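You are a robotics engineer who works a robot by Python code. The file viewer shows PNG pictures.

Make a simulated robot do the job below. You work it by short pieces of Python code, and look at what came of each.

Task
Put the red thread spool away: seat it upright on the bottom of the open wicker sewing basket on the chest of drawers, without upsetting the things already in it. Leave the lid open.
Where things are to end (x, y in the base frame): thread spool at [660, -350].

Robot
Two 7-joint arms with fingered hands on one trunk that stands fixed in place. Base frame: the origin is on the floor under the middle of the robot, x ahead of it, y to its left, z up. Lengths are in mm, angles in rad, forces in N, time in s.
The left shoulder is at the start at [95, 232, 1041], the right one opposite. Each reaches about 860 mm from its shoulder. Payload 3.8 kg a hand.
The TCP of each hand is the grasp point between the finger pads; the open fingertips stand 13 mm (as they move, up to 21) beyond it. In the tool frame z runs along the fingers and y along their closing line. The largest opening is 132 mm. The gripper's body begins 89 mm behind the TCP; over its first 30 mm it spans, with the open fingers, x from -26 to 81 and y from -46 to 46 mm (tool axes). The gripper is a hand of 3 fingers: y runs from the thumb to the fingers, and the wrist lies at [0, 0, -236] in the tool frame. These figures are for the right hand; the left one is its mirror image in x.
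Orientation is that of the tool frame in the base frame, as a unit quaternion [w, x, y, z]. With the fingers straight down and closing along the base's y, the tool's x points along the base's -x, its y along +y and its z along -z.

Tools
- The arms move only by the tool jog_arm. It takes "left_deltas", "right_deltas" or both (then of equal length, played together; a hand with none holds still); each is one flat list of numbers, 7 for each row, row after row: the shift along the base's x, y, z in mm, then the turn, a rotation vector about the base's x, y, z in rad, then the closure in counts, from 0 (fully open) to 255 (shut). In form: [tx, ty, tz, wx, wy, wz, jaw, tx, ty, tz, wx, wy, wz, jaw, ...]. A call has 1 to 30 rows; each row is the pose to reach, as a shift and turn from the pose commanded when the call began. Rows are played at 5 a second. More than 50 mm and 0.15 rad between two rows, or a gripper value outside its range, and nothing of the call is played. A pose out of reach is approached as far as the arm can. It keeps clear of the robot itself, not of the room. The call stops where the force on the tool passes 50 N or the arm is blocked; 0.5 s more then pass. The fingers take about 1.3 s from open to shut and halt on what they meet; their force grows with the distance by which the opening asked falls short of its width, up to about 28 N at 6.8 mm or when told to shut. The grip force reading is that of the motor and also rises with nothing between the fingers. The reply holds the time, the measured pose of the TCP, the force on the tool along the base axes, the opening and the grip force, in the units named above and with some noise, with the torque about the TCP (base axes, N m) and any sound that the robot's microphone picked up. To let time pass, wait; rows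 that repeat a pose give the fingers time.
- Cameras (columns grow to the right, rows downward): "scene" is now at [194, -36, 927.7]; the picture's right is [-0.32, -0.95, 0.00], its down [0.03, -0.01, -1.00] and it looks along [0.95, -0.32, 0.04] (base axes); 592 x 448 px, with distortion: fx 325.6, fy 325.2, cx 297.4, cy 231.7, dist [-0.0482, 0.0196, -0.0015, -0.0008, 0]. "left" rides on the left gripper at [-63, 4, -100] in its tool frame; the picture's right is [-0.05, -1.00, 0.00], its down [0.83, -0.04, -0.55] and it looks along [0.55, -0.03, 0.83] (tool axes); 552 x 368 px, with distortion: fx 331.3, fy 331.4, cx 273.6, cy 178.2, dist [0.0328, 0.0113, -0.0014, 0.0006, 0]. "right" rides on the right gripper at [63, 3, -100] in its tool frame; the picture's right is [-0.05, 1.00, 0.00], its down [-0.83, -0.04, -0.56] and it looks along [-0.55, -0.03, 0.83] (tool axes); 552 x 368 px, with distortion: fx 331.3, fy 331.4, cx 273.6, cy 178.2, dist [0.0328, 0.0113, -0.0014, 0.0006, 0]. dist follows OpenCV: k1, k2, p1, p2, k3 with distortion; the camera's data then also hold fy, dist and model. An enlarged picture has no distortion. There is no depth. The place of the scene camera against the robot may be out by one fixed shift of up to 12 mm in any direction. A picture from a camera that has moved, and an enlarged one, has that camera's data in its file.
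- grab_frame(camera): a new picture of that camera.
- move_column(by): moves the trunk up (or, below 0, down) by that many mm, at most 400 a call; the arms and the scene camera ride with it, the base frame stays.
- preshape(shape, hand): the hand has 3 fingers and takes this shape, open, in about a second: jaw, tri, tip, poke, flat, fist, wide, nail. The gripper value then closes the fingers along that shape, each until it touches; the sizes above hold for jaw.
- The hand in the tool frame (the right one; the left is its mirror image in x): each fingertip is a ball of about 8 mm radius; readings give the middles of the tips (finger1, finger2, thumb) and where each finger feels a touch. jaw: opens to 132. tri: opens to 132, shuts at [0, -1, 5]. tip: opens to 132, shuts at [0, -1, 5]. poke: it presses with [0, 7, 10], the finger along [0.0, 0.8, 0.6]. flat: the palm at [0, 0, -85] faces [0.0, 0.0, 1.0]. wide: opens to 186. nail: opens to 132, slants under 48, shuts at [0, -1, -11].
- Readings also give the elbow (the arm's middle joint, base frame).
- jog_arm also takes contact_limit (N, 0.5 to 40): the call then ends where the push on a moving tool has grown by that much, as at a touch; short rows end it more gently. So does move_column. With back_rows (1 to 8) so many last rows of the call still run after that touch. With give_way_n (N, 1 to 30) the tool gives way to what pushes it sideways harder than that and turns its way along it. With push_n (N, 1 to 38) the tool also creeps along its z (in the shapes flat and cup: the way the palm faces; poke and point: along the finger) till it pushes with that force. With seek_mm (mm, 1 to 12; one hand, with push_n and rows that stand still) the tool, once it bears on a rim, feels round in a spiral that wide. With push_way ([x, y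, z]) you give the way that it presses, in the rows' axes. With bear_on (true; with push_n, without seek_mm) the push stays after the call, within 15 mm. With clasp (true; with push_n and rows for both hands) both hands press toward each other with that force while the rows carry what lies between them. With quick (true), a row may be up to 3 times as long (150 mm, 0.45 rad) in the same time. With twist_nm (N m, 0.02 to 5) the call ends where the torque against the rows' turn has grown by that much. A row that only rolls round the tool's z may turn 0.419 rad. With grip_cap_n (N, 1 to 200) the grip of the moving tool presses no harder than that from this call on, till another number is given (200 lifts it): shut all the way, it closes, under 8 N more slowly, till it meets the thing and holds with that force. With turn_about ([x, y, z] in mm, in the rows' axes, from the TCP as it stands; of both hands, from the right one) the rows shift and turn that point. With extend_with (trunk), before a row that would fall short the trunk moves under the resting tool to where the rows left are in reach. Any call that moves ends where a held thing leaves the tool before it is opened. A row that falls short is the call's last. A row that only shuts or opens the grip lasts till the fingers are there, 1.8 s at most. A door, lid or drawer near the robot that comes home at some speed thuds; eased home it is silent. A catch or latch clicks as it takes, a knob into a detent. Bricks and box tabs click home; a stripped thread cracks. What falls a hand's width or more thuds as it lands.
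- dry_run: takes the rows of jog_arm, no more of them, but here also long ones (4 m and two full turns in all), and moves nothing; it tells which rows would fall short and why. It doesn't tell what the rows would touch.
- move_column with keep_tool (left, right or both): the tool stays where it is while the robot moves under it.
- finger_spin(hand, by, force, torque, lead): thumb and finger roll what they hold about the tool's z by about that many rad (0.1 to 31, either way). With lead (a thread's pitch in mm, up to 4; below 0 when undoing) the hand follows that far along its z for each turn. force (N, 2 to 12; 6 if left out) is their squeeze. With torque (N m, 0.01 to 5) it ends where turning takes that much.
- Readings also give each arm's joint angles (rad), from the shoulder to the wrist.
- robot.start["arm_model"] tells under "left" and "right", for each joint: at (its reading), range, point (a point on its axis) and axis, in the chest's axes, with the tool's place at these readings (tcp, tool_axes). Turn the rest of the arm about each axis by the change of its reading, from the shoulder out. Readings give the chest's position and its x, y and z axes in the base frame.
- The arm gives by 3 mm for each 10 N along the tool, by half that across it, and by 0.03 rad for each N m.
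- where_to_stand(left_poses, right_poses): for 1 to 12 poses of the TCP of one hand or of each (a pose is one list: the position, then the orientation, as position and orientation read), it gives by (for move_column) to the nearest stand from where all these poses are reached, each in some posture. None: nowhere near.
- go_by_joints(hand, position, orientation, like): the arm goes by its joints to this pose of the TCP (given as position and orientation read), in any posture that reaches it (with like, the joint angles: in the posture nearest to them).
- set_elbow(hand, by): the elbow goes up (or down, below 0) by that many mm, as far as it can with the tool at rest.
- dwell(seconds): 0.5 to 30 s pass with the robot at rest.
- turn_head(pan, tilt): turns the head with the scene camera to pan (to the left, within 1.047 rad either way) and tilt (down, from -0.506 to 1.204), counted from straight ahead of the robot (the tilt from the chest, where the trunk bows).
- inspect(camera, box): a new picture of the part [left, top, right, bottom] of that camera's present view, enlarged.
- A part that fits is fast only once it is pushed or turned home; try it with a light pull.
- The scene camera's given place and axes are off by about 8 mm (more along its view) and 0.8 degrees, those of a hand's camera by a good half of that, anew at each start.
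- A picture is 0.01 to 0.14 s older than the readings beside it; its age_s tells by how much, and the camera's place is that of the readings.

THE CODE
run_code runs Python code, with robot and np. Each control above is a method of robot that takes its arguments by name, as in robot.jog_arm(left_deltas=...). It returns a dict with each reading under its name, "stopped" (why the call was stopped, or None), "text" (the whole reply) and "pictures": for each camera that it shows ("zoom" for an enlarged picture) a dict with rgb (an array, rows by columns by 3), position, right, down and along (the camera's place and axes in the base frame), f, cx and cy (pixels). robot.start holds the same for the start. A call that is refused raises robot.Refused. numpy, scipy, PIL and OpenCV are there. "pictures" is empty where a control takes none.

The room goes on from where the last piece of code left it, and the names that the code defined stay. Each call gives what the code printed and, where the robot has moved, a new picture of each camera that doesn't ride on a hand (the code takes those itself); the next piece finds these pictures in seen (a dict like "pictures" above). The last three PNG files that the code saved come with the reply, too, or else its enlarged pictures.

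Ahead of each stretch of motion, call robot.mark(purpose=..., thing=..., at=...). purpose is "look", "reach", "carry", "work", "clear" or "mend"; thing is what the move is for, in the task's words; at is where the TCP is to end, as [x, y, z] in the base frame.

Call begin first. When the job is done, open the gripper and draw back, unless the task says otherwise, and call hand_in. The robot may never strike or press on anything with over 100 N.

Request:
begin()

```text
The code runs in /workdir/runs/start0.
t: 0.0
left_position: [507.3, -0.7, 1042.9]
left_orientation: [0.0, 0.001, 1.0, 0.0]
left_wrist_force: [-0.5, 0.9, -0.6]
left_moment: [-0.01, 0.01, 0.0]
left_width: 132.0
left_grip_force: 0.1
left_shape: jaw
left_fingertips: [[-11.8, 73.9, 5.4], [12.0, 74.5, 5.2], [0.6, -75.4, 4.3]]
left_joint angles: [2.656, 0.733, -1.531, 1.302, -1.011, 1.723, -0.417]
left_elbow: [363.8, 258.3, 1218.7]
right_position: [434.6, -356.6, 1047.9]
right_orientation: [0.0, 0.0, 1.0, 0.0]
right_wrist_force: [-0.3, 0.5, -0.3]
right_moment: [0.03, -0.01, -0.02]
right_width: 131.9
right_grip_force: 0.1
right_shape: jaw
right_fingertips: [[10.9, 74.1, 5.2], [-11.6, 73.9, 4.7], [0.4, -75.0, 3.4]]
right_joint angles: [0.476, 2.412, 0.288, 1.656, -0.764, 1.628, 1.972]
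right_elbow: [155.1, -454.3, 1246.1]
trunk travel left (down, up): [-325.0, 157.0]
chest position: [51.9, -0.1, 1025.0]
chest axes: [[0.8578, -0.0002, -0.514], [0.0002, 1.0, 0.0], [0.514, -0.0001, 0.8578]]
head pan, tilt: [-0.328, -0.037]
at 0 s; pictures: scene
```

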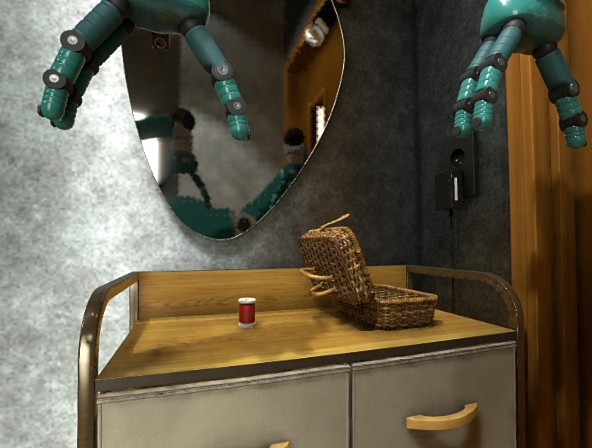

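```python
from PIL import Image
import json
print(robot.start.keys())
def show(d):
    return {k:(np.round(v,4).tolist() if isinstance(v,(np.ndarray,list)) and k!='rgb' else v) for k,v in d.items() if k!='rgb'}
s=robot.start['pictures']['scene']; print(show(s))
print(robot.start['arm_model'])
def save(p,name,scale=1):
    im=Image.fromarray(p['rgb'])
    if scale!=1: im=im.resize((int(im.width*scale),int(im.height*scale)),Image.LANCZOS)
    im.save(name)
r=robot.inspect(camera='scene',box=[210,200,460,350]); Z0=r['pictures']['zoom']; print(show(Z0),Z0['rgb'].shape); save(Z0,'z0.png')
r=robot.grab_frame(camera='right'); R0=r['pictures']['right']; print(show(R0)); save(R0,'r0.png',2)
r=robot.grab_frame(camera='left'); L0=r['pictures']['left']; print(show(L0)); save(L0,'l0.png',2)
```

```text
dict_keys(['stopped', 'text', 't', 'left_position', 'left_orientation', 'left_wrist_force', 'left_moment', 'left_width', 'left_grip_force', 'left_shape', 'left_fingertips', 'left_joint angles', 'left_elbow', 'right_position', 'right_orientation', 'right_wrist_force', 'right_moment', 'right_width', 'right_grip_force', 'right_shape', 'right_fingertips', 'right_joint angles', 'right_elbow', 'trunk travel left (down, up)', 'chest position', 'chest axes', 'head pan, tilt', 'pictures', 'arm_model'])
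{'position': [194.0, -36.0, 927.7], 'right': [-0.3225, -0.9466, 0.0], 'down': [0.034, -0.0116, -0.9994], 'along': [0.9459, -0.3223, 0.0359], 'f': 325.6, 'cx': 297.4, 'cy': 231.7, 'fy': 325.2, 'dist': [-0.0482, 0.0196, -0.0015, -0.0008, 0.0], 'model': 'radial', 'age_s': 0.048}
{'left': {'at': [2.65622, 0.73304, -1.52996, 1.30236, -1.01124, 1.72281, -0.41748], 'range': [[-1.15192, 2.96706], [-0.40143, 2.56563], [-2.56563, 2.56563], [0.03491, 2.51327], [-2.86234, 2.86234], [-2.00713, 2.00713], [-3.00197, 3.00197]], 'point': [[20.0, 173.9, 0.0], [29.5, 231.5, 36.7], [70.5, 247.4, 122.9], [170.8, 255.3, 327.1], [206.9, 181.6, 383.8], [260.8, -1.1, 452.0], [289.1, -1.2, 404.8]], 'axis': [[0.0, -0.9553, -0.2955], [-0.8845, -0.1379, 0.4457], [-0.4235, -0.1636, -0.891], [0.8918, 0.0979, -0.4418], [-0.2661, 0.9031, -0.3371], [0.7835, 0.4064, 0.4701], [-0.5147, 0.0006, 0.8574]], 'slides': [False, False, False, False, False, False, False], 'tcp': [382.4, -1.3, 249.4], 'tool_axes': [[-0.8574, -0.0011, -0.5147], [-0.0006, 1.0, -0.0011], [0.5147, -0.0006, -0.8574]]}, 'right': {'at': [0.4756, 2.41152, 0.28746, 1.65544, -0.76411, 1.62857, 1.97205], 'range': [[-1.15192, 2.96706], [-0.40143, 2.56563], [-2.56563, 2.56563], [0.03491, 2.51327], [-2.86234, 2.86234], [-2.00713, 2.00713], [-3.00197, 3.00197]], 'point': [[20.0, -173.9, 0.0], [29.3, -242.2, 2.2], [6.5, -308.4, 69.0], [-24.7, -452.9, 242.0], [42.4, -435.1, 313.6], [195.9, -356.2, 419.3], [224.2, -356.2, 372.1]], 'axis': [[0.0, -0.9553, 0.2955], [-0.889, -0.1353, -0.4375], [-0.2357, -0.6838, 0.6905], [-0.6285, 0.6492, 0.4284], [0.7585, 0.3896, 0.5223], [-0.3346, 0.9207, -0.2008], [0.5145, -0.0001, -0.8575]], 'slides': [False, False, False, False, False, False, False], 'tcp': [317.5, -356.2, 216.6], 'tool_axes': [[-0.8575, 0.0002, -0.5145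], [0.0002, 1.0, 0.0001], [0.5145, -0.0001, -0.8575]]}}
{'position': [194.0, -36.0, 927.7], 'right': [-0.3225, -0.9466, 0.0], 'down': [0.034, -0.0116, -0.9994], 'along': [0.9459, -0.3223, 0.0359], 'f': 759.3, 'cx': 205.6, 'cy': 121.5, 'age_s': 0.048} (450, 592, 3)
{'position': [371.5, -353.3, 1150.0], 'right': [0.053, 0.9986, 0.0], 'down': [0.8307, -0.044, 0.555], 'along': [0.5542, -0.0293, -0.8319], 'f': 331.3, 'cx': 273.6, 'cy': 178.2, 'fy': 331.4, 'dist': [0.0328, 0.0113, -0.0014, 0.0006, 0.0], 'model': 'radial', 'age_s': 0.018}
{'position': [570.6, 3.2, 1140.8], 'right': [0.0514, -0.9987, 0.0024], 'down': [-0.8308, -0.0415, 0.555], 'along': [-0.5541, -0.0304, -0.8319], 'f': 331.3, 'cx': 273.6, 'cy': 178.2, 'fy': 331.4, 'dist': [0.0328, 0.0113, -0.0014, 0.0006, 0.0], 'model': 'radial', 'age_s': 0.037}
at 0 s; pictures: z0.png, r0.png, l0.png
```

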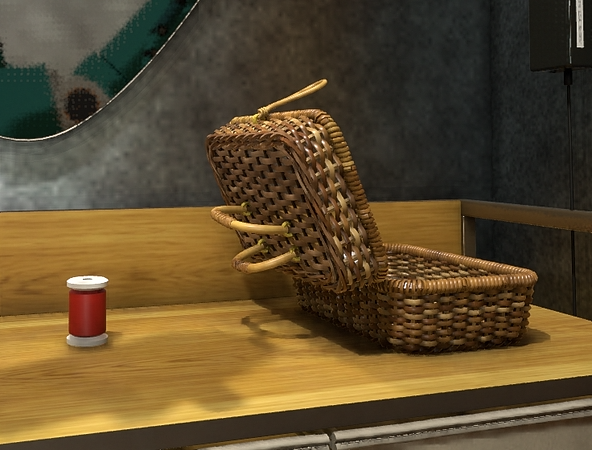

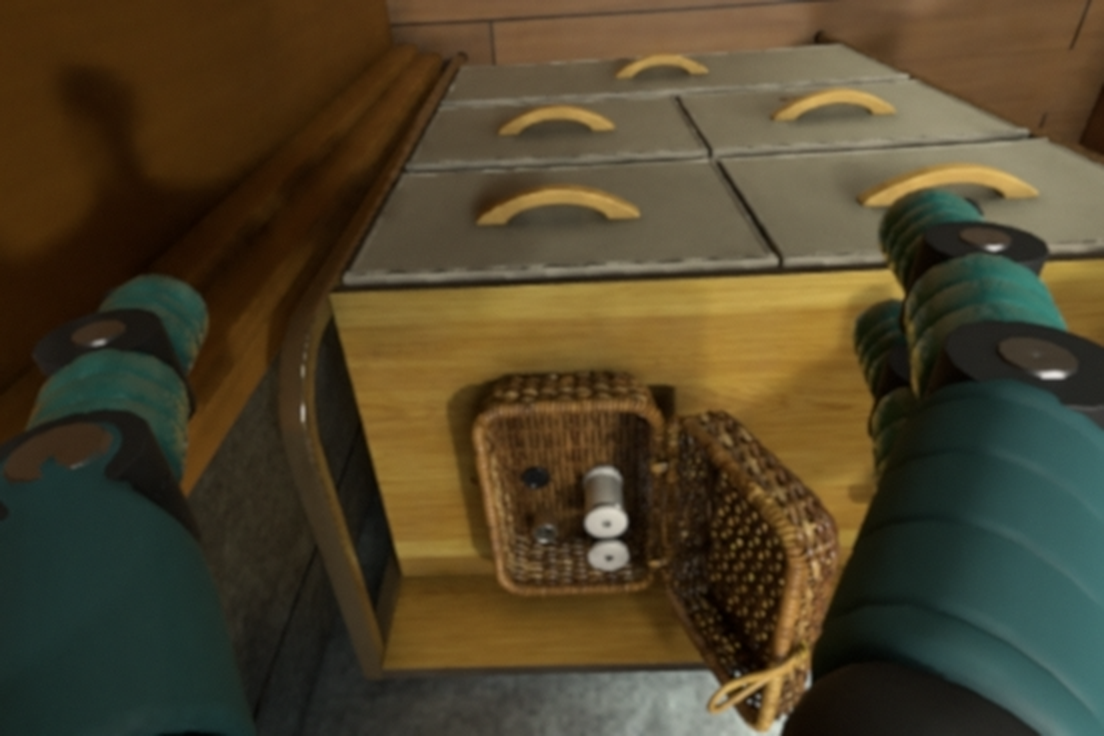

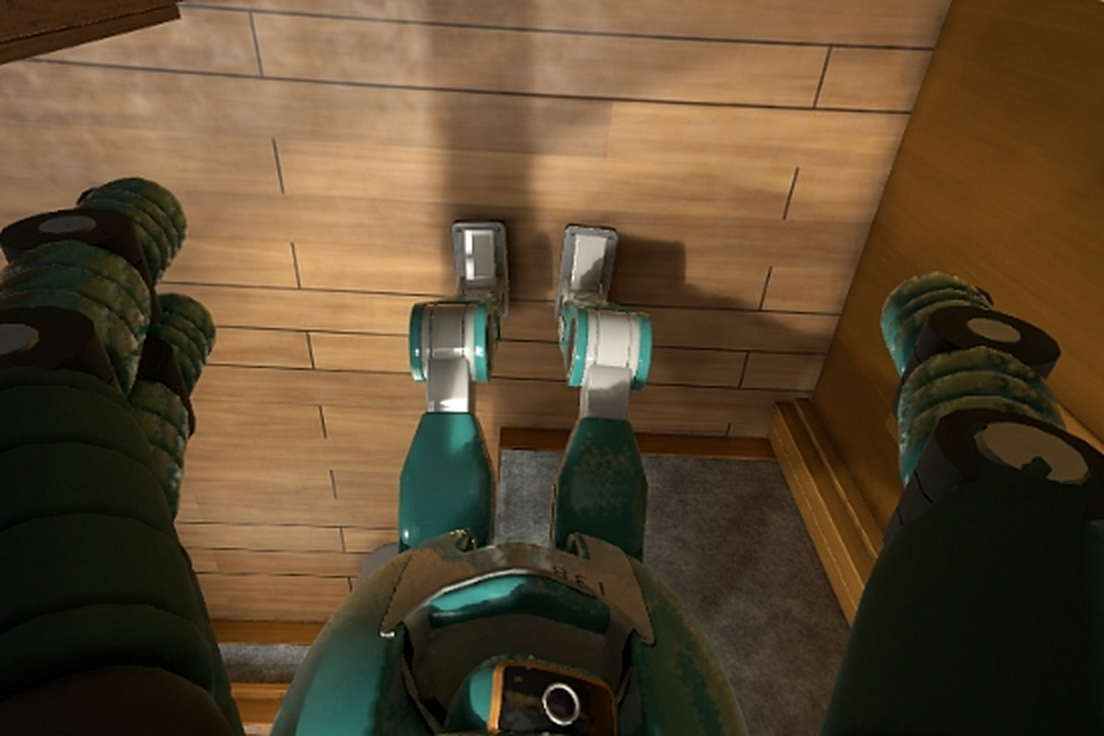

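```python
r=robot.inspect(camera='right',box=[220,175,420,368]); ZR=r['pictures']['zoom']; print(show(ZR),ZR['rgb'].shape); save(ZR,'zr.png',2)
r=robot.inspect(camera='scene',box=[205,280,295,345]); ZS=r['pictures']['zoom']; print(show(ZS),ZS['rgb'].shape); save(ZS,'zs.png',2)
r=robot.inspect(camera='scene',box=[290,205,450,340]); ZB=r['pictures']['zoom']; print(show(ZB),ZB['rgb'].shape); save(ZB,'zb.png',2)
```

```text
{'position': [371.5, -353.3, 1150.0], 'right': [0.053, 0.9986, 0.0], 'down': [0.8307, -0.044, 0.555], 'along': [0.5542, -0.0293, -0.8319], 'f': 645.5, 'cx': 186.5, 'cy': 6.2, 'age_s': 0.018} (372, 552, 3)
{'position': [194.0, -36.0, 927.7], 'right': [-0.3225, -0.9466, 0.0], 'down': [0.034, -0.0116, -0.9994], 'along': [0.9459, -0.3223, 0.0359], 'f': 2122.1, 'cx': 607.5, 'cy': -306.4, 'age_s': 0.048} (450, 592, 3)
{'position': [194.0, -36.0, 927.7], 'right': [-0.3225, -0.9466, 0.0], 'down': [0.034, -0.0116, -0.9994], 'along': [0.9459, -0.3223, 0.0359], 'f': 1068.3, 'cx': 53.6, 'cy': 88.3, 'age_s': 0.048} (450, 592, 3)
at 0 s; pictures: zr.png, zs.png, zb.png
```

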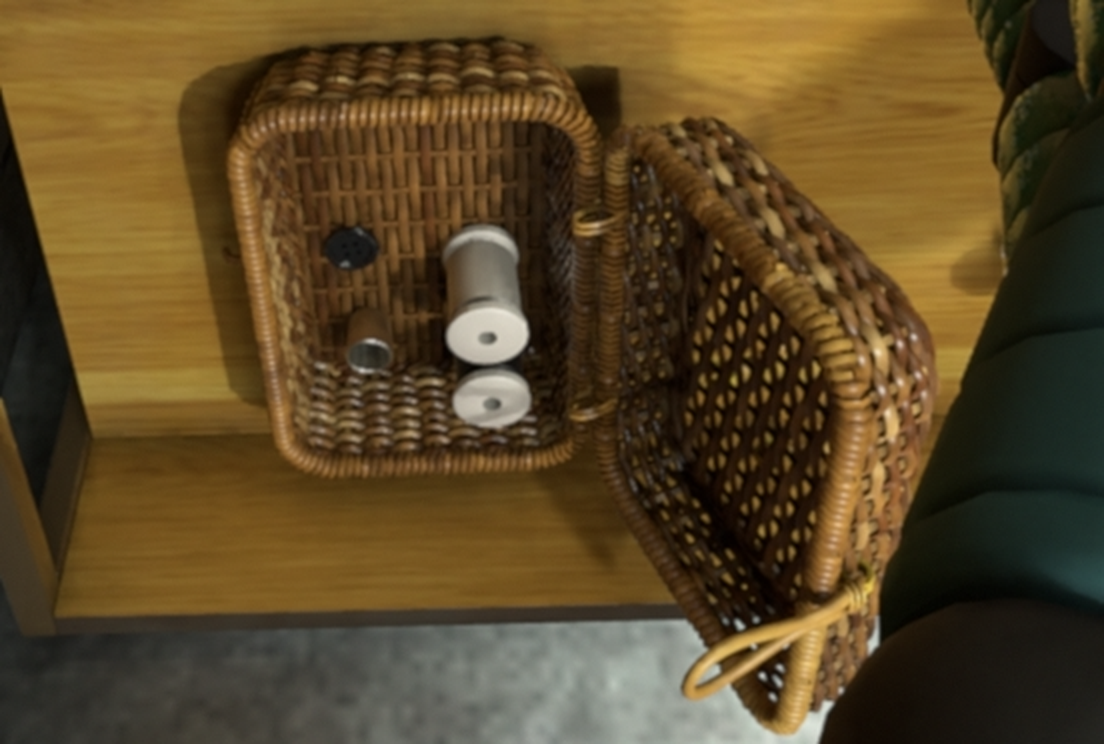

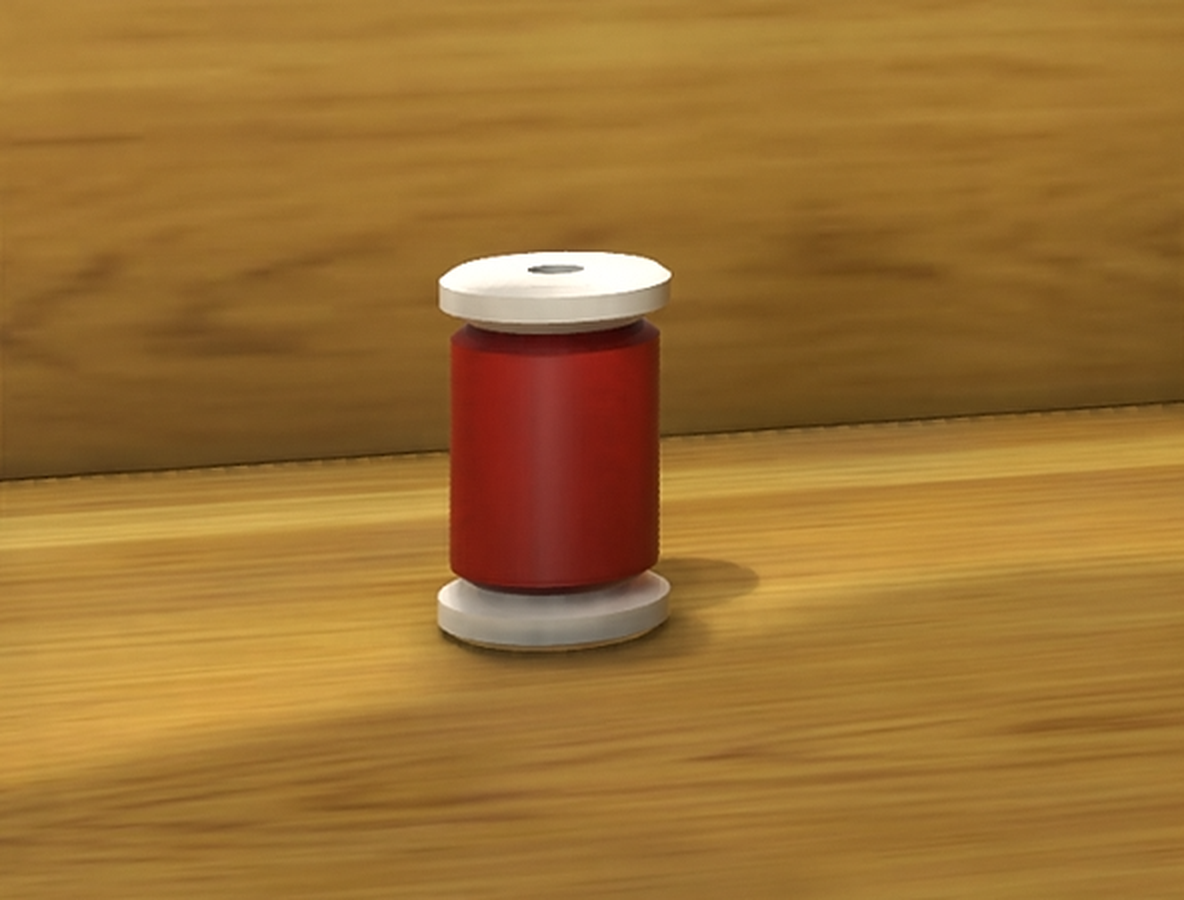

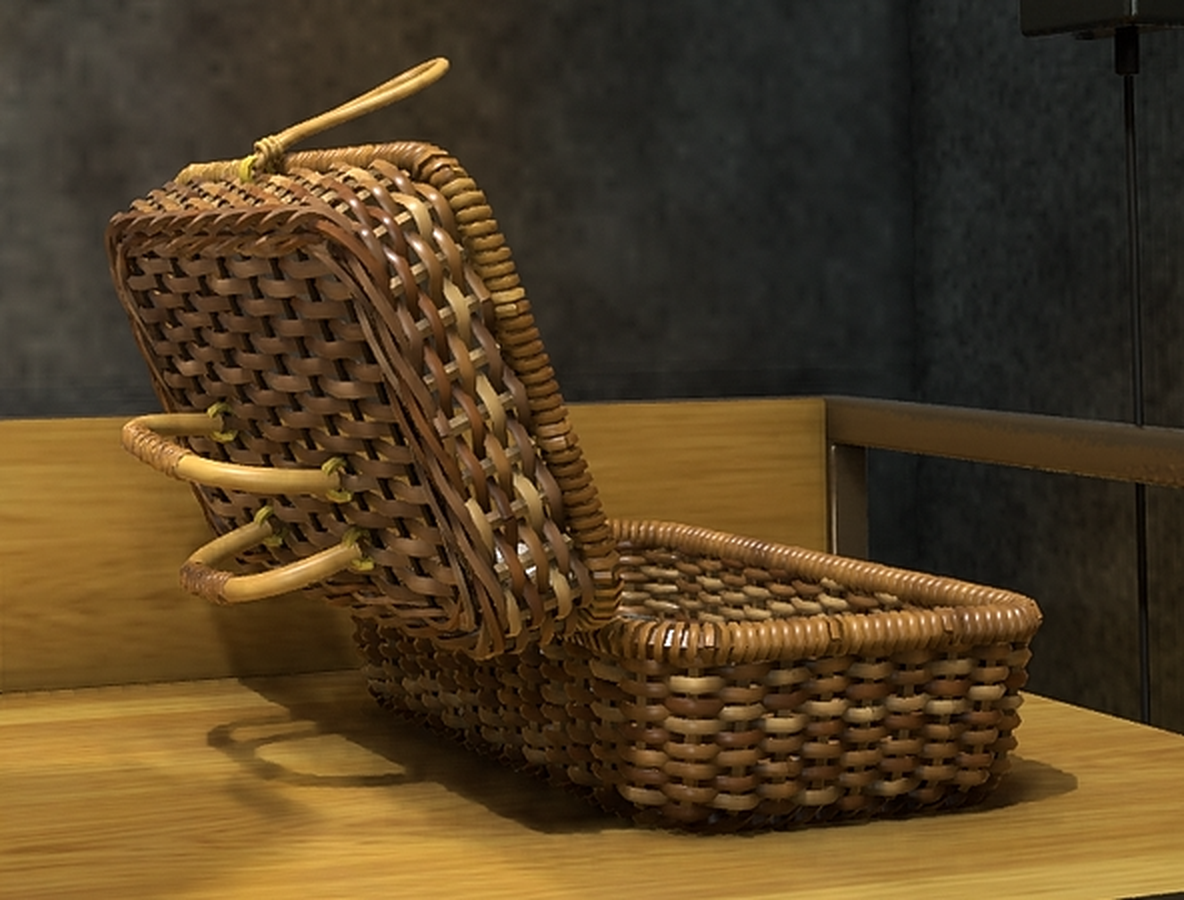

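```python
import cv2
def ray(p,u,v,sc=1):
    u=(u+0.5)/sc-0.5; v=(v+0.5)/sc-0.5
    if 'dist' in p and p['dist'] is not None:
        K=np.array([[p['f'],0,p['cx']],[0,p.get('fy',p['f']),p['cy']],[0,0,1]])
        x,y=cv2.undistortPoints(np.array([[[u,v]]],float),K,np.array(p['dist'],float))[0,0]
    else:
        x=(u-p['cx'])/p['f']; y=(v-p['cy'])/p['f']
    d=np.array(p['along'])+x*np.array(p['right'])+y*np.array(p['down'])
    return np.array(p['position'],float), d/np.linalg.norm(d)
def tri(*rs):
    A=np.zeros((3,3));b=np.zeros(3)
    for o,d in rs:
        M=np.eye(3)-np.outer(d,d);A+=M;b+=M@o
    X=np.linalg.solve(A,b)
    return np.round(X,1),[round(float(np.linalg.norm(np.cross(X-o,d))),1) for o,d in rs]
def onz(r,z):
    o,d=r; return np.round(o+d*(z-o[2])/d[2],1)
def proj(p,X,sc=1):
    v=np.array(X,float)-np.array(p['position'])
    c=np.array([v@np.array(p['right']),v@np.array(p['down']),v@np.array(p['along'])])
    if 'dist' in p and p['dist'] is not None:
        K=np.array([[p['f'],0,p['cx']],[0,p.get('fy',p['f']),p['cy']],[0,0,1]])
        uv=cv2.projectPoints(c[None],np.zeros(3),np.zeros(3),K,np.array(p['dist'],float))[0][0,0]
    else: uv=np.array([p['cx']+p['f']*c[0]/c[2],p['cy']+p['f']*c[1]/c[2]])
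    return (uv+0.5)*sc-0.5
S0=s
print('loop tip',tri(ray(ZB,445,62,2),ray(ZR,688,692,2)))
print('knot',tri(ray(ZB,268,150,2),ray(ZR,858,595,2)))
print('front right corner',tri(ray(S0,516,331),ray(R0,333,289,2)))
print('backboard top right',tri(ray(ZB,826,400,2),ray(ZR,57,617,2)))
print('drawer gap',tri(ray(S0,350,366),ray(R0,778,265,2)))
print('basket rim front right',tri(ray(ZB,1030,605,2),ray(ZR,245,135,2)))
print('basket rim back right',tri(ray(ZB,660,528,2),ray(ZR,295,462,2)))
print('lid near top',tri(ray(ZB,435,155,2),ray(ZR,850,370,2)))
for z in (770,775,780,785,790):
    print(z,'spool base',onz(ray(ZS,553,622,2),z),'back edge',onz(ray(ZS,0,480,2),z),onz(ray(ZS,1180,402,2),z),onz(ray(ZR,92,437,2),z),onz(ray(ZR,600,428,2),z), 'front',onz(ray(R0,333,292,2),z),onz(ray(R0,850,268,2),z),onz(ray(S0,516,331),z),onz(ray(S0,100,378),z))
```

```text
loop tip (array([ 687. , -294.5,  978.6]), [2.0, 2.0])
knot (array([ 687.7, -245.6,  954.8]), [1.5, 1.5])
front right corner (array([ 545.4, -493.7,  798. ]), [5.9, 5.9])
backboard top right (array([ 800.8, -493.5,  881.4]), [5.1, 5.1])
drawer gap (array([ 555.9, -224.7,  778.3]), [3.7, 3.7])
basket rim front right (array([ 612.2, -407.6,  845.7]), [4.4, 4.4])
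basket rim back right (array([ 765.3, -405.9,  846.2]), [4.5, 4.5])
lid near top (array([ 611.7, -254.8,  948.4]), [1.3, 1.3])
770 spool base [ 816.8 -146.1  770. ] back edge [940.1 -74.6 770. ] [ 937.4 -282.5  770. ] [ 848.6 -506.3  770. ] [ 854.5 -276.7  770. ] front [ 567.2 -502.3  770. ] [ 567.9 -173.7  770. ] [ 611.7 -591.4  770. ] [625.1  60.1 770. ]
775 spool base [ 797.1 -142.6  775. ] back edge [916.4 -73.4 775. ] [ 913.9 -274.6  775. ] [ 842.3 -504.3  775. ] [ 848.2 -277.7  775. ] front [ 564.6 -500.4  775. ] [ 565.3 -176.   775. ] [ 598.5 -573.8  775. ] [611.5  57.  775. ]
780 spool base [ 777.3 -139.2  780. ] back edge [892.8 -72.2 780. ] [ 890.3 -266.8  780. ] [ 836.  -502.2  780. ] [ 841.8 -278.7  780. ] front [ 562.  -498.4  780. ] [ 562.7 -178.4  780. ] [ 585.2 -556.2  780. ] [597.8  54.  780. ]
785 spool base [ 757.6 -135.7  785. ] back edge [869.1 -70.9 785. ] [ 866.7 -259.   785. ] [ 829.7 -500.2  785. ] [ 835.5 -279.7  785. ] front [ 559.4 -496.4  785. ] [ 560.1 -180.8  785. ] [ 572.  -538.6  785. ] [584.1  50.9 785. ]
790 spool base [ 737.9 -132.2  790. ] back edge [845.5 -69.7 790. ] [ 843.2 -251.2  790. ] [ 823.5 -498.2  790. ] [ 829.1 -280.7  790. ] front [ 556.9 -494.5  790. ] [ 557.5 -183.1  790. ] [ 558.7 -521.   790. ] [570.4  47.9 790. ]
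at 0 s; pictures: none, as the robot has not moved
```

```python
from PIL import ImageDraw
for n,(u,v),z in [('sp1 top',(487,337),843),('sp1 base',(481,250),802),('sp2 top',(492,402),843),('button',(350,247),802),('thimble top',(370,355),820),('thimble base',(366,322),801),
   ('rim near',(420,108),846),('rim far',(430,464),846),('rim right',(250,260),846),('rim right2',(275,400),846),('rim left',(590,180),846),('rim left2',(580,380),846),('floor far',(400,368),800),('floor right',(303,220),800),('floor left',(545,200),800)]:
    print(n,onz(ray(ZR,u,v,2),z))
for z in (793,795,797):
    b=onz(ray(ZS,553,622,2),z); o,d=ray(ZS,555,270,2); t=(b[0]-o[0])/d[0]; print(b,o+t*d)
im=Image.fromarray(ZR['rgb']).resize((1104,744),Image.LANCZOS); dr=ImageDraw.Draw(im)
for z,c in ((800,'red'),(843,'cyan')):
    pts=[tuple(proj(ZR,[660+14*np.cos(a),-350+14*np.sin(a),z],2)) for a in np.linspace(0,2*np.pi,40)]
    dr.line(pts,fill=c,width=2)
im.save('goal.png')
```

```text
sp1 top [ 711.7 -332.3  843. ]
sp1 base [ 710.5 -331.5  802. ]
sp2 top [ 745.4 -330.6  843. ]
button [ 706.5 -379.7  802. ]
thimble top [ 744.6 -374.3  820. ]
thimble base [ 747.3 -376.1  801. ]
rim near [ 608.7 -352.   846. ]
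rim far [ 775.  -353.8  846. ]
rim right [ 668.2 -409.1  846. ]
rim right2 [ 736.6 -407.5  846. ]
rim left [ 639.7 -300.3  846. ]
rim left2 [ 731.8 -300.1  846. ]
floor far [ 775.4 -364.1  800. ]
floor right [ 694.  -396.1  800. ]
floor left [ 689.  -308.1  800. ]
[ 726.  -130.1  793. ] [ 726.         -130.07855125  836.55874573]
[ 718.1 -128.7  795. ] [ 718.1        -128.68152013  837.91215909]
[ 710.2 -127.3  797. ] [ 710.2        -127.28448901  839.26557245]
at 0 s; pictures: goal.png
```

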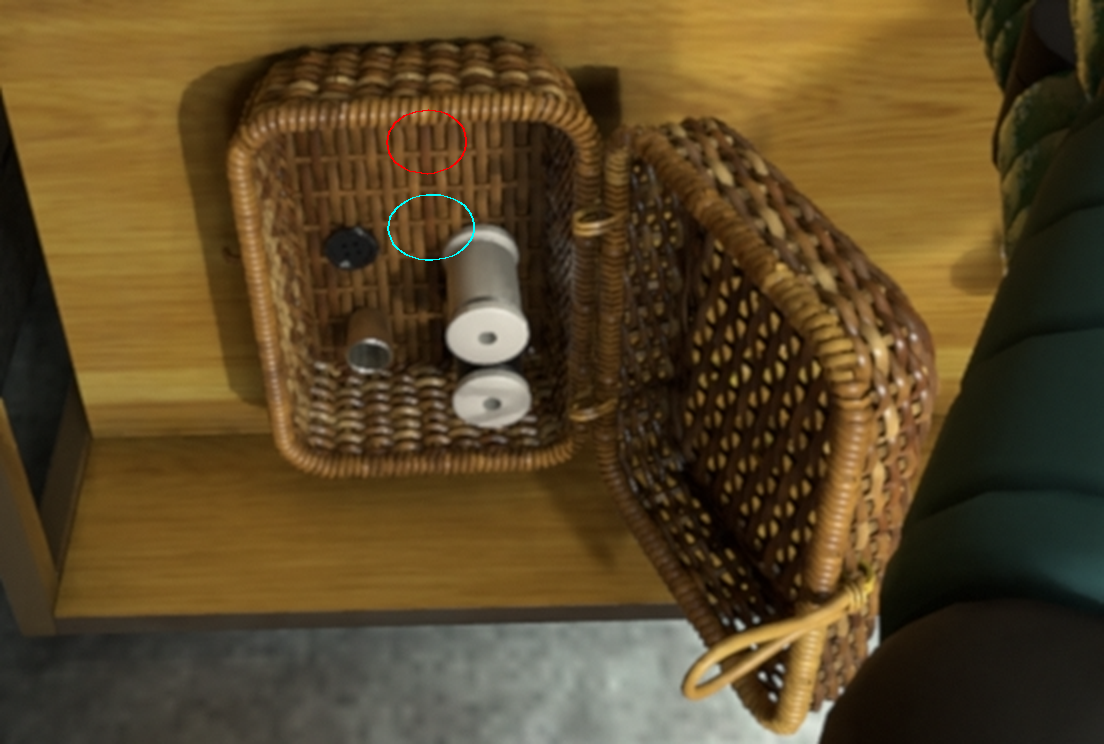

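```python
from scipy.spatial.transform import Rotation as Rot
RD=Rot.from_quat([0,1,0,0])
def ori(yaw,pitch): return Rot.from_euler('z',yaw,degrees=True)*Rot.from_euler('y',-pitch,degrees=True)*RD
def q2R(q): return Rot.from_quat([q[1],q[2],q[3],q[0]])
def R2q(R): q=R.as_quat(); return [float(q[3]),float(q[0]),float(q[1]),float(q[2])]
cmdP=np.array(robot.start['right_position'],float); cmdR=q2R(robot.start['right_orientation'])
def rows(poses):
    out=[]
    for P,R,j in poses:
        out+=list(np.array(P,float)-cmdP)+list((R*cmdR.inv()).as_rotvec())+[j]
    return [float(x) for x in out]
def onx(r,x):
    o,d=r; return np.round(o+d*(x-o[0])/d[0],1)
for n,uv,xs in [('handle1',(125,435),(690,720)),('handle2',(183,578),(690,720)),('lid far top outer',(110,230),(755,770)),('lid near top outer',(330,215),(615,625))]:
    print(n,[onx(ray(ZB,*uv,2),x) for x in xs])
for p in (0,8,12,16,20):
    ps=[([690,-132,930],ori(10,p),140),([718,-129,833],ori(10,p),140),([700,-135,1040],ori(15,p),140),([660,-351,1040],ori(35,p),140),([660,-351,838],ori(35,p),140)]
    r=robot.dry_run(right_deltas=rows(ps)); print(p,r['text'])
```

```text
handle1 [array([ 690. , -209.5,  883.3]), array([ 720. , -220. ,  880.7])]
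handle2 [array([ 690. , -224.6,  847.8]), array([ 720. , -236. ,  842.9])]
lid far top outer [array([ 755. , -227.8,  934.3]), array([ 770. , -233. ,  934.5])]
lid near top outer [array([ 615. , -230.1,  936.1]), array([ 625. , -234.7,  936.3])]
0 right hand would fall short: row 1, 2, 3, 4, 5 (row 1: joint 2 at its end (1 is at the shoulder); short by 198.0 mm and 0.105 rad; another posture of the arm reaches the last pose; with extend_with the robot looks for a place from which the rows are in reach)
right fingertips at the last pose, as now bent (base frame): [[608.0, -297.0, 833.0], [628.0, -283.0, 833.0], [703.0, -412.0, 834.0]]
8 right hand would fall short: row 1, 2, 3, 4, 5 (row 1: joint 2 at its end (1 is at the shoulder); short by 183.0 mm and 0.122 rad; another posture of the arm reaches the last pose; with extend_with the robot looks for a place from which the rows are in reach)
right fingertips at the last pose, as now bent (base frame): [[609.0, -296.0, 831.0], [628.0, -283.0, 834.0], [704.0, -412.0, 834.0]]
12 right hand would fall short: row 1, 2, 3, 4, 5 (row 1: joint 2 at its end (1 is at the shoulder); short by 172.0 mm and 0.14 rad; another posture of the arm reaches the last pose; with extend_with the robot looks for a place from which the rows are in reach)
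right fingertips at the last pose, as now bent (base frame): [[609.0, -296.0, 830.0], [628.0, -283.0, 835.0], [704.0, -412.0, 834.0]]
16 right hand would fall short: row 1, 2, 3, 4, 5 (row 1: joint 2 at its end (1 is at the shoulder); short by 161.0 mm and 0.14 rad; another posture of the arm reaches the last pose; with extend_with the robot looks for a place from which the rows are in reach)
right fingertips at the last pose, as now bent (base frame): [[609.0, -296.0, 830.0], [628.0, -283.0, 836.0], [704.0, -411.0, 834.0]]
20 right hand would fall short: row 1, 2, 3, 4 (row 1: joint 2 at its end (1 is at the shoulder); short by 148.0 mm and 0.157 rad; another posture of the arm reaches the last pose; with extend_with the robot looks for a place from which the rows are in reach)
right fingertips at the last pose, as now bent (base frame): [[610.0, -295.0, 829.0], [628.0, -283.0, 837.0], [704.0, -411.0, 834.0]]
at 0 s; pictures: scene
```

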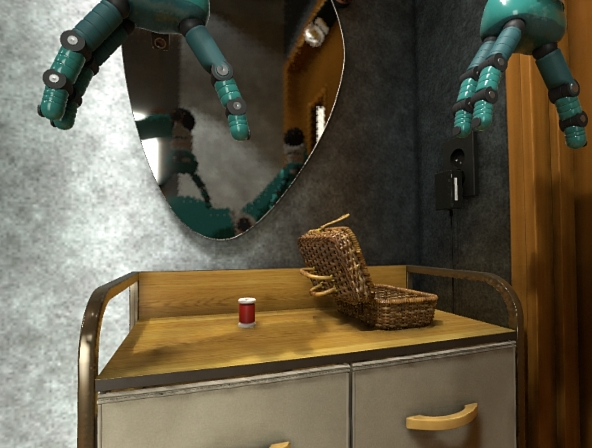

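```python
from scipy.optimize import least_squares
AM=robot.start['arm_model']
CP=np.array(robot.start['chest position'],float); CA=np.array(robot.start['chest axes'],float).T
def fk(q,side='right',CP=CP,CA=CA):
    m=AM[side]; R=np.eye(3); t=np.zeros(3); pts=[]
    for i in range(7):
        p=np.array(m['point'][i]); a=np.array(m['axis'][i]); a=a/np.linalg.norm(a)
        pts.append(R@p+t)
        Ri=Rot.from_rotvec(a*(q[i]-m['at'][i])).as_matrix()
        t=t+R@(p-Ri@p); R=R@Ri
    P=R@np.array(m['tcp'])+t; T=R@np.array(m['tool_axes']).T
    return CA@P+CP, Rot.from_matrix(CA@T), np.array([CA@x+CP for x in pts])
q0=np.array(robot.start['right_joint angles']); P,R,pts=fk(q0); print(P,R2q(R),np.round(pts))
lo,hi=np.array(AM['right']['range']).T
def ik(P,R,qi,w=0.0,qref=None,side='right'):
    qref=qi if qref is None else qref
    def f(q):
        p,r,_=fk(q,side); return np.r_[p-P,300*(r*R.inv()).as_rotvec(),w*(q-qref)]
    s=least_squares(f,np.clip(qi,lo+1e-3,hi-1e-3),bounds=(lo,hi)); return s.x,np.linalg.norm(s.fun[:6])
rng=np.random.default_rng(0)
for name,P,R in [('start',cmdP,cmdR),('grasp12',np.array([718,-129,833.]),ori(10,12)),('grasp20',np.array([718,-129,833.]),ori(10,20)),('place12',np.array([660,-351,838.]),ori(35,12))]:
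    print(name); sol=[]
    for k in range(25):
        q,e=ik(P,R,rng.uniform(lo,hi),0.01)
        if e<1: sol.append(q)
    for q in sorted(sol,key=lambda q:q[0]): print(np.round(q,2),np.round(fk(q)[2][3]))
for p in (0,12,20):
    print(p,robot.where_to_stand(right_poses=[[718,-129,833]+R2q(ori(10,p)),[700,-135,1030]+R2q(ori(15,p)),[660,-351,1030]+R2q(ori(35,p)),[660,-351,838]+R2q(ori(35,p))])['text'])
```

```text
[ 435.55591438 -356.034605   1047.81403732] [0.0007588098845710946, -0.0002731047707461511, 0.9999996668255611, -0.00012637290044009502] [[  69. -174. 1015.]
 [  78. -242. 1012.]
 [  93. -308. 1081.]
 [ 155. -453. 1245.]
 [ 249. -435. 1272.]
 [ 435. -356. 1284.]
 [ 435. -356. 1229.]]
start
[-0.6   2.15  1.73  1.62  1.99 -2.   -0.9 ] [ 210. -500. 1150.]
[-0.17  2.16  1.21  1.63 -1.05  1.91  2.19] [ 195. -496. 1173.]
[ 0.14  2.21  0.83  1.64 -0.97  1.82  2.14] [ 182. -488. 1193.]
[ 0.18  2.22  0.78  1.64  2.19 -1.81 -1.01] [ 180. -487. 1197.]
[ 0.43  2.35  0.39  1.65  2.32 -1.68 -1.12] [ 160. -464. 1232.]
[ 0.45  2.37  0.35  1.66 -0.8   1.66  2.  ] [ 158. -461. 1237.]
[ 2.42  1.7  -1.26  1.78  2.02 -2.01 -0.85] [ 219. -512. 1147.]
[2.52 0.03 1.39 1.79 1.13 2.01 0.14] [ 372.  -98. 1147.]
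[2.52 0.03 1.39 1.79 1.13 2.01 0.14] [ 372.  -98. 1147.]
[ 2.55  0.02  1.42  1.79 -2.03 -1.98 -2.99] [ 368.  -96. 1153.]
[ 2.77  1.71 -1.69  1.79 -1.1   1.93  2.26] [ 206. -509. 1166.]
[ 2.78  0.02  1.7   1.79 -2.16 -1.76 -2.86] [ 330.  -86. 1211.]
[ 2.97  0.07  1.92  1.78 -2.29 -1.6  -2.73] [ 295.  -93. 1257.]
[ 2.97  1.7  -1.92  1.78 -1.08  1.89  2.23] [ 199. -507. 1178.]
[ 2.97  0.07  1.92  1.78 -2.29 -1.6  -2.73] [ 295.  -94. 1257.]
grasp12
[ 1.76  0.31 -0.01  0.93 -2.86  1.89  1.7 ] [ 409. -212.  938.]
[ 1.81  0.52 -0.48  0.93 -2.35  1.77  1.91] [ 416. -261.  966.]
[1.81 0.09 0.48 0.93 2.86 1.9  1.44] [ 399. -154.  938.]
[1.81 0.09 0.48 0.93 2.86 1.9  1.44] [ 399. -154.  938.]
[ 1.93  0.67 -0.91  0.94  1.2  -1.6  -1.12] [ 418. -288. 1008.]
[ 1.97  0.7  -1.03  0.94 -1.85  1.55  2.04] [ 417. -292. 1020.]
[ 2.04  0.73 -1.22  0.94  1.45 -1.47 -1.09] [ 417. -296. 1041.]
[ 2.09 -0.14  1.34  0.94  2.05  1.65  1.13] [383. -82. 998.]
[ 2.27  0.75 -1.77  0.94  1.89 -1.23 -1.11] [ 412. -285. 1098.]
[ 2.29 -0.13  1.82  0.94  1.67  1.45  1.07] [ 379.  -71. 1047.]
[ 2.42 -0.08  2.15  0.94 -1.74 -1.3  -2.07] [ 378.  -75. 1082.]
[ 2.44 -0.06  2.22  0.94  1.34  1.27  1.08] [ 378.  -78. 1090.]
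[ 2.45 -0.05  2.25  0.94  1.31  1.25  1.08] [ 378.  -79. 1093.]
grasp20
[ 1.65  0.42 -0.19  1.17  0.48 -1.82 -1.3 ] [ 401. -253.  911.]
[ 1.66  0.13  0.28  1.17 -0.07 -1.89 -1.61] [ 388. -176.  894.]
[ 1.68  0.53 -0.38  1.17  0.68 -1.76 -1.19] [ 404. -279.  928.]
[1.7  0.03 0.47 1.17 2.86 1.87 1.4 ] [ 383. -146.  900.]
[1.7  0.03 0.47 1.17 2.86 1.87 1.4 ] [ 383. -146.  900.]
[ 1.7   0.58 -0.47  1.17  0.77 -1.72 -1.14] [ 405. -290.  938.]
[ 1.7   0.59 -0.5   1.17  0.79 -1.71 -1.13] [ 406. -293.  941.]
[1.71 0.01 0.51 1.17 2.82 1.86 1.38] [ 382. -140.  901.]
[ 1.83 -0.14  0.86  1.18  2.48  1.76  1.19] [373. -95. 927.]
[ 1.83  0.75 -0.86  1.18 -2.04  1.53  2.13] [ 408. -322.  988.]
[ 2.1   0.86 -1.42  1.19 -1.65  1.25  2.21] [ 406. -331. 1063.]
[ 2.15  0.87 -1.53  1.19  1.57 -1.19 -0.92] [ 405. -329. 1076.]
[ 2.24 -0.26  1.69  1.19  1.88  1.41  0.94] [ 359.  -41. 1022.]
[ 2.35 -0.24  1.91  1.18  1.73  1.3   0.92] [ 358.  -40. 1051.]
[ 2.47  0.78 -2.17  1.18 -1.07  0.87  2.12] [ 396. -289. 1151.]
[ 2.51  0.75 -2.27  1.18 -0.97  0.83  2.08] [ 394. -280. 1160.]
place12
[ 1.47  0.8   0.03  1.2  -2.39  2.01  1.11] [ 364. -386.  915.]
[ 1.48  0.91 -0.14  1.2   0.94 -1.92 -1.95] [ 356. -408.  931.]
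[ 1.54  1.07 -0.44  1.2   1.22 -1.76 -1.86] [ 345. -438.  967.]
[ 1.68  1.21 -0.8   1.21  1.47 -1.58 -1.82] [ 336. -455. 1010.]
[ 1.75  1.25 -0.95  1.22 -1.58  1.51  1.33] [ 334. -457. 1027.]
[ 1.95  1.31 -1.32  1.22 -1.39  1.37  1.32] [ 331. -457. 1065.]
[ 1.97  1.31 -1.37  1.22  1.77 -1.35 -1.83] [ 331. -457. 1070.]
[ 2.06  1.32 -1.53  1.22 -1.29  1.3   1.3 ] [ 331. -454. 1084.]
[ 2.11  1.32 -1.6   1.22  1.88 -1.27 -1.85] [ 331. -452. 1091.]
[ 2.16  1.32 -1.68  1.22 -1.21  1.24  1.28] [ 331. -450. 1099.]
[ 2.21  1.31 -1.78  1.22  1.98 -1.21 -1.88] [ 331. -446. 1108.]
[ 2.33  1.29 -1.99  1.22 -1.05  1.14  1.23] [ 332. -438. 1127.]
0 by: None
12 by: None
20 by: None
at 0 s; pictures: scene
```

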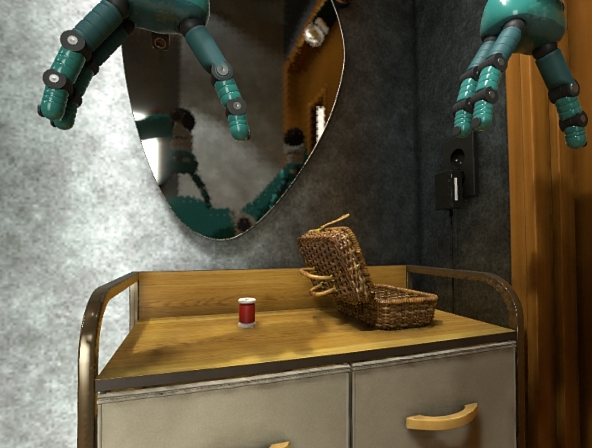

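```python
print('door base',onz(ray(L0,815,390,2),0),onz(ray(L0,880,200,2),0),onz(ray(L0,948,5,2),0),'frame',onz(ray(L0,772,440,2),0),onz(ray(L0,810,400,2),0))
qL=np.array(robot.start['left_joint angles']); print('left',np.round(fk(qL,'left')[2]))
qref=np.array([2.1,0.9,-1.45,1.2,-1.6,1.3,2.1])
for P,R in [([670,-135,940],ori(10,15)),([640,-150,970],ori(10,15))]:
  for qr in (qref,np.array([1.8,0.9,-0.9,1.2,-1.8,1.5,2.1])):
    q1,e=ik(np.array(P,float),R,qr,0.5); print(P,np.round(q1,2),e)
    for t in np.linspace(0,1,11):
        p,r,pts=fk(q0+(q1-q0)*t); print('  ',round(t,1),np.round(p),np.round(r.as_matrix()[:,2],2),'elbow',np.round(pts[3]),'wrist',np.round(pts[5]))
```

```text
door base [-245.9 -611.5    0. ] [ 173.  -609.1    0. ] [ 473.7 -605.9    0. ] frame [-388.9 -554.     0. ] [-272.9 -608.2    0. ]
left [[ 6.900e+01  1.740e+02  1.015e+03]
 [ 9.600e+01  2.310e+02  1.041e+03]
 [ 1.760e+02  2.470e+02  1.094e+03]
 [ 3.670e+02  2.550e+02  1.218e+03]
 [ 4.270e+02  1.810e+02  1.248e+03]
 [ 5.080e+02 -1.000e+00  1.278e+03]
 [ 5.080e+02 -1.000e+00  1.223e+03]]
[670, -135, 940] [ 2.28  0.95 -1.39  1.26 -1.49  1.5   2.22] 0.0003040908839168996
   0.0 [ 436. -356. 1048.] [ 0. -0. -1.] elbow [ 155. -453. 1245.] wrist [ 435. -356. 1284.]
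   0.1 [ 445. -405. 1043.] [ 0.09  0.1  -0.99] elbow [ 138. -490. 1212.] wrist [ 424. -428. 1278.]
   0.2 [ 458. -439. 1022.] [ 0.15  0.19 -0.97] elbow [ 137. -518. 1172.] wrist [ 423. -483. 1252.]
   0.3 [ 479. -452.  991.] [ 0.18  0.27 -0.95] elbow [ 150. -536. 1131.] wrist [ 436. -516. 1214.]
   0.4 [ 508. -443.  956.] [ 0.18  0.34 -0.92] elbow [ 177. -542. 1093.] wrist [ 464. -523. 1175.]
   0.5 [ 541. -413.  926.] [ 0.16  0.38 -0.91] elbow [ 215. -535. 1065.] wrist [ 502. -503. 1141.]
   0.6 [ 575. -366.  905.] [ 0.13  0.39 -0.91] elbow [ 259. -516. 1049.] wrist [ 544. -459. 1120.]
   0.7 [ 607. -309.  895.] [ 0.11  0.36 -0.93] elbow [ 304. -485. 1047.] wrist [ 581. -394. 1114.]
   0.8 [ 633. -248.  898.] [ 0.11  0.29 -0.95] elbow [ 343. -444. 1060.] wrist [ 606. -316. 1122.]
   0.9 [ 654. -189.  913.] [ 0.16  0.18 -0.97] elbow [ 374. -396. 1085.] wrist [ 616. -231. 1142.]
   1.0 [ 670. -135.  940.] [ 0.25  0.04 -0.97] elbow [ 391. -343. 1121.] wrist [ 610. -146. 1168.]
[670, -135, 940] [ 2.04  0.86 -0.92  1.26 -1.8   1.74  2.2 ] 0.0003428233124952464
   0.0 [ 436. -356. 1048.] [ 0. -0. -1.] elbow [ 155. -453. 1245.] wrist [ 435. -356. 1284.]
   0.1 [ 445. -406. 1045.] [ 0.09  0.07 -0.99] elbow [ 141. -490. 1210.] wrist [ 424. -423. 1280.]
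   0.2 [ 457. -443. 1027.] [ 0.15  0.14 -0.98] elbow [ 140. -519. 1169.] wrist [ 422. -476. 1258.]
   0.3 [ 476. -461.  998.] [ 0.18  0.2  -0.96] elbow [ 154. -537. 1125.] wrist [ 434. -509. 1225.]
   0.4 [ 503. -459.  964.] [ 0.18  0.26 -0.95] elbow [ 180. -543. 1084.] wrist [ 459. -520. 1189.]
   0.5 [ 536. -437.  934.] [ 0.17  0.29 -0.94] elbow [ 217. -536. 1050.] wrist [ 495. -506. 1156.]
   0.6 [ 571. -396.  911.] [ 0.15  0.3  -0.94] elbow [ 260. -516. 1026.] wrist [ 535. -468. 1133.]
   0.7 [ 605. -340.  899.] [ 0.14  0.29 -0.95] elbow [ 305. -485. 1016.] wrist [ 573. -408. 1123.]
   0.8 [ 635. -276.  900.] [ 0.14  0.23 -0.96] elbow [ 347. -443. 1019.] wrist [ 602. -331. 1128.]
   0.9 [ 657. -206.  914.] [ 0.17  0.15 -0.97] elbow [ 382. -392. 1034.] wrist [ 616. -241. 1144.]
   1.0 [ 670. -135.  940.] [ 0.25  0.04 -0.97] elbow [ 405. -335. 1059.] wrist [ 610. -146. 1168.]
[640, -150, 970] [ 2.32  1.05 -1.37  1.4  -1.46  1.55  2.27] 0.0005613374840543702
   0.0 [ 436. -356. 1048.] [ 0. -0. -1.] elbow [ 155. -453. 1245.] wrist [ 435. -356. 1284.]
   0.1 [ 442. -402. 1045.] [ 0.08  0.09 -0.99] elbow [ 137. -488. 1215.] wrist [ 422. -422. 1279.]
   0.2 [ 452. -432. 1027.] [ 0.14  0.17 -0.98] elbow [ 134. -515. 1177.] wrist [ 419. -472. 1257.]
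   0.3 [ 469. -443. 1000.] [ 0.17  0.25 -0.95] elbow [ 145. -533. 1139.] wrist [ 430. -502. 1225.]
   0.4 [ 494. -435.  971.] [ 0.17  0.31 -0.93] elbow [ 170. -541. 1104.] wrist [ 454. -509. 1192.]
   0.5 [ 524. -407.  946.] [ 0.16  0.35 -0.92] elbow [ 205. -537. 1077.] wrist [ 487. -491. 1164.]
   0.6 [ 556. -364.  929.] [ 0.13  0.37 -0.92] elbow [ 246. -521. 1063.] wrist [ 524. -450. 1147.]
   0.7 [ 584. -311.  923.] [ 0.12  0.34 -0.93] elbow [ 289. -495. 1062.] wrist [ 557. -392. 1144.]
   0.8 [ 608. -255.  928.] [ 0.12  0.27 -0.95] elbow [ 327. -459. 1075.] wrist [ 579. -319. 1154.]
   0.9 [ 626. -200.  944.] [ 0.16  0.17 -0.97] elbow [ 357. -417. 1101.] wrist [ 587. -240. 1173.]
   1.0 [ 640. -150.  970.] [ 0.25  0.04 -0.97] elbow [ 374. -369. 1137.] wrist [ 580. -161. 1198.]
[640, -150, 970] [ 2.05  0.94 -0.89  1.39 -1.74  1.82  2.26] 0.0005114248970476417
   0.0 [ 436. -356. 1048.] [ 0. -0. -1.] elbow [ 155. -453. 1245.] wrist [ 435. -356. 1284.]
   0.1 [ 441. -402. 1046.] [ 0.08  0.06 -0.99] elbow [ 140. -489. 1213.] wrist [ 423. -417. 1281.]
   0.2 [ 450. -435. 1030.] [ 0.13  0.13 -0.98] elbow [ 139. -517. 1173.] wrist [ 419. -465. 1263.]
   0.3 [ 465. -451. 1005.] [ 0.16  0.19 -0.97] elbow [ 150. -535. 1132.] wrist [ 429. -495. 1234.]
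   0.4 [ 488. -448.  977.] [ 0.16  0.24 -0.96] elbow [ 174. -542. 1094.] wrist [ 450. -504. 1203.]
   0.5 [ 518. -428.  951.] [ 0.16  0.27 -0.95] elbow [ 208. -538. 1061.] wrist [ 481. -492. 1176.]
   0.6 [ 550. -390.  933.] [ 0.14  0.28 -0.95] elbow [ 249. -522. 1039.] wrist [ 516. -457. 1157.]
   0.7 [ 581. -340.  925.] [ 0.13  0.26 -0.96] elbow [ 293. -494. 1029.] wrist [ 550. -403. 1151.]
   0.8 [ 608. -281.  929.] [ 0.14  0.22 -0.97] elbow [ 335. -457. 1031.] wrist [ 575. -332. 1158.]
   0.9 [ 628. -216.  944.] [ 0.18  0.14 -0.97] elbow [ 370. -411. 1046.] wrist [ 586. -250. 1175.]
   1.0 [ 640. -150.  970.] [ 0.25  0.04 -0.97] elbow [ 395. -358. 1071.] wrist [ 580. -161. 1198.]
at 0 s; pictures: none, as the robot has not moved
```

```python
r=robot.inspect(camera='scene',box=[120,0,360,245]); ZM=r['pictures']['zoom']; save(ZM,'zm.png',2)
r=robot.inspect(camera='scene',box=[400,0,592,330]); ZD=r['pictures']['zoom']; save(ZD,'zd.png',2)
r=robot.inspect(camera='right',box=[0,0,250,250]); ZD2=r['pictures']['zoom']; save(ZD2,'zd2.png',2)
```

```text
at 0 s; pictures: zm.png, zd.png, zd2.png
```

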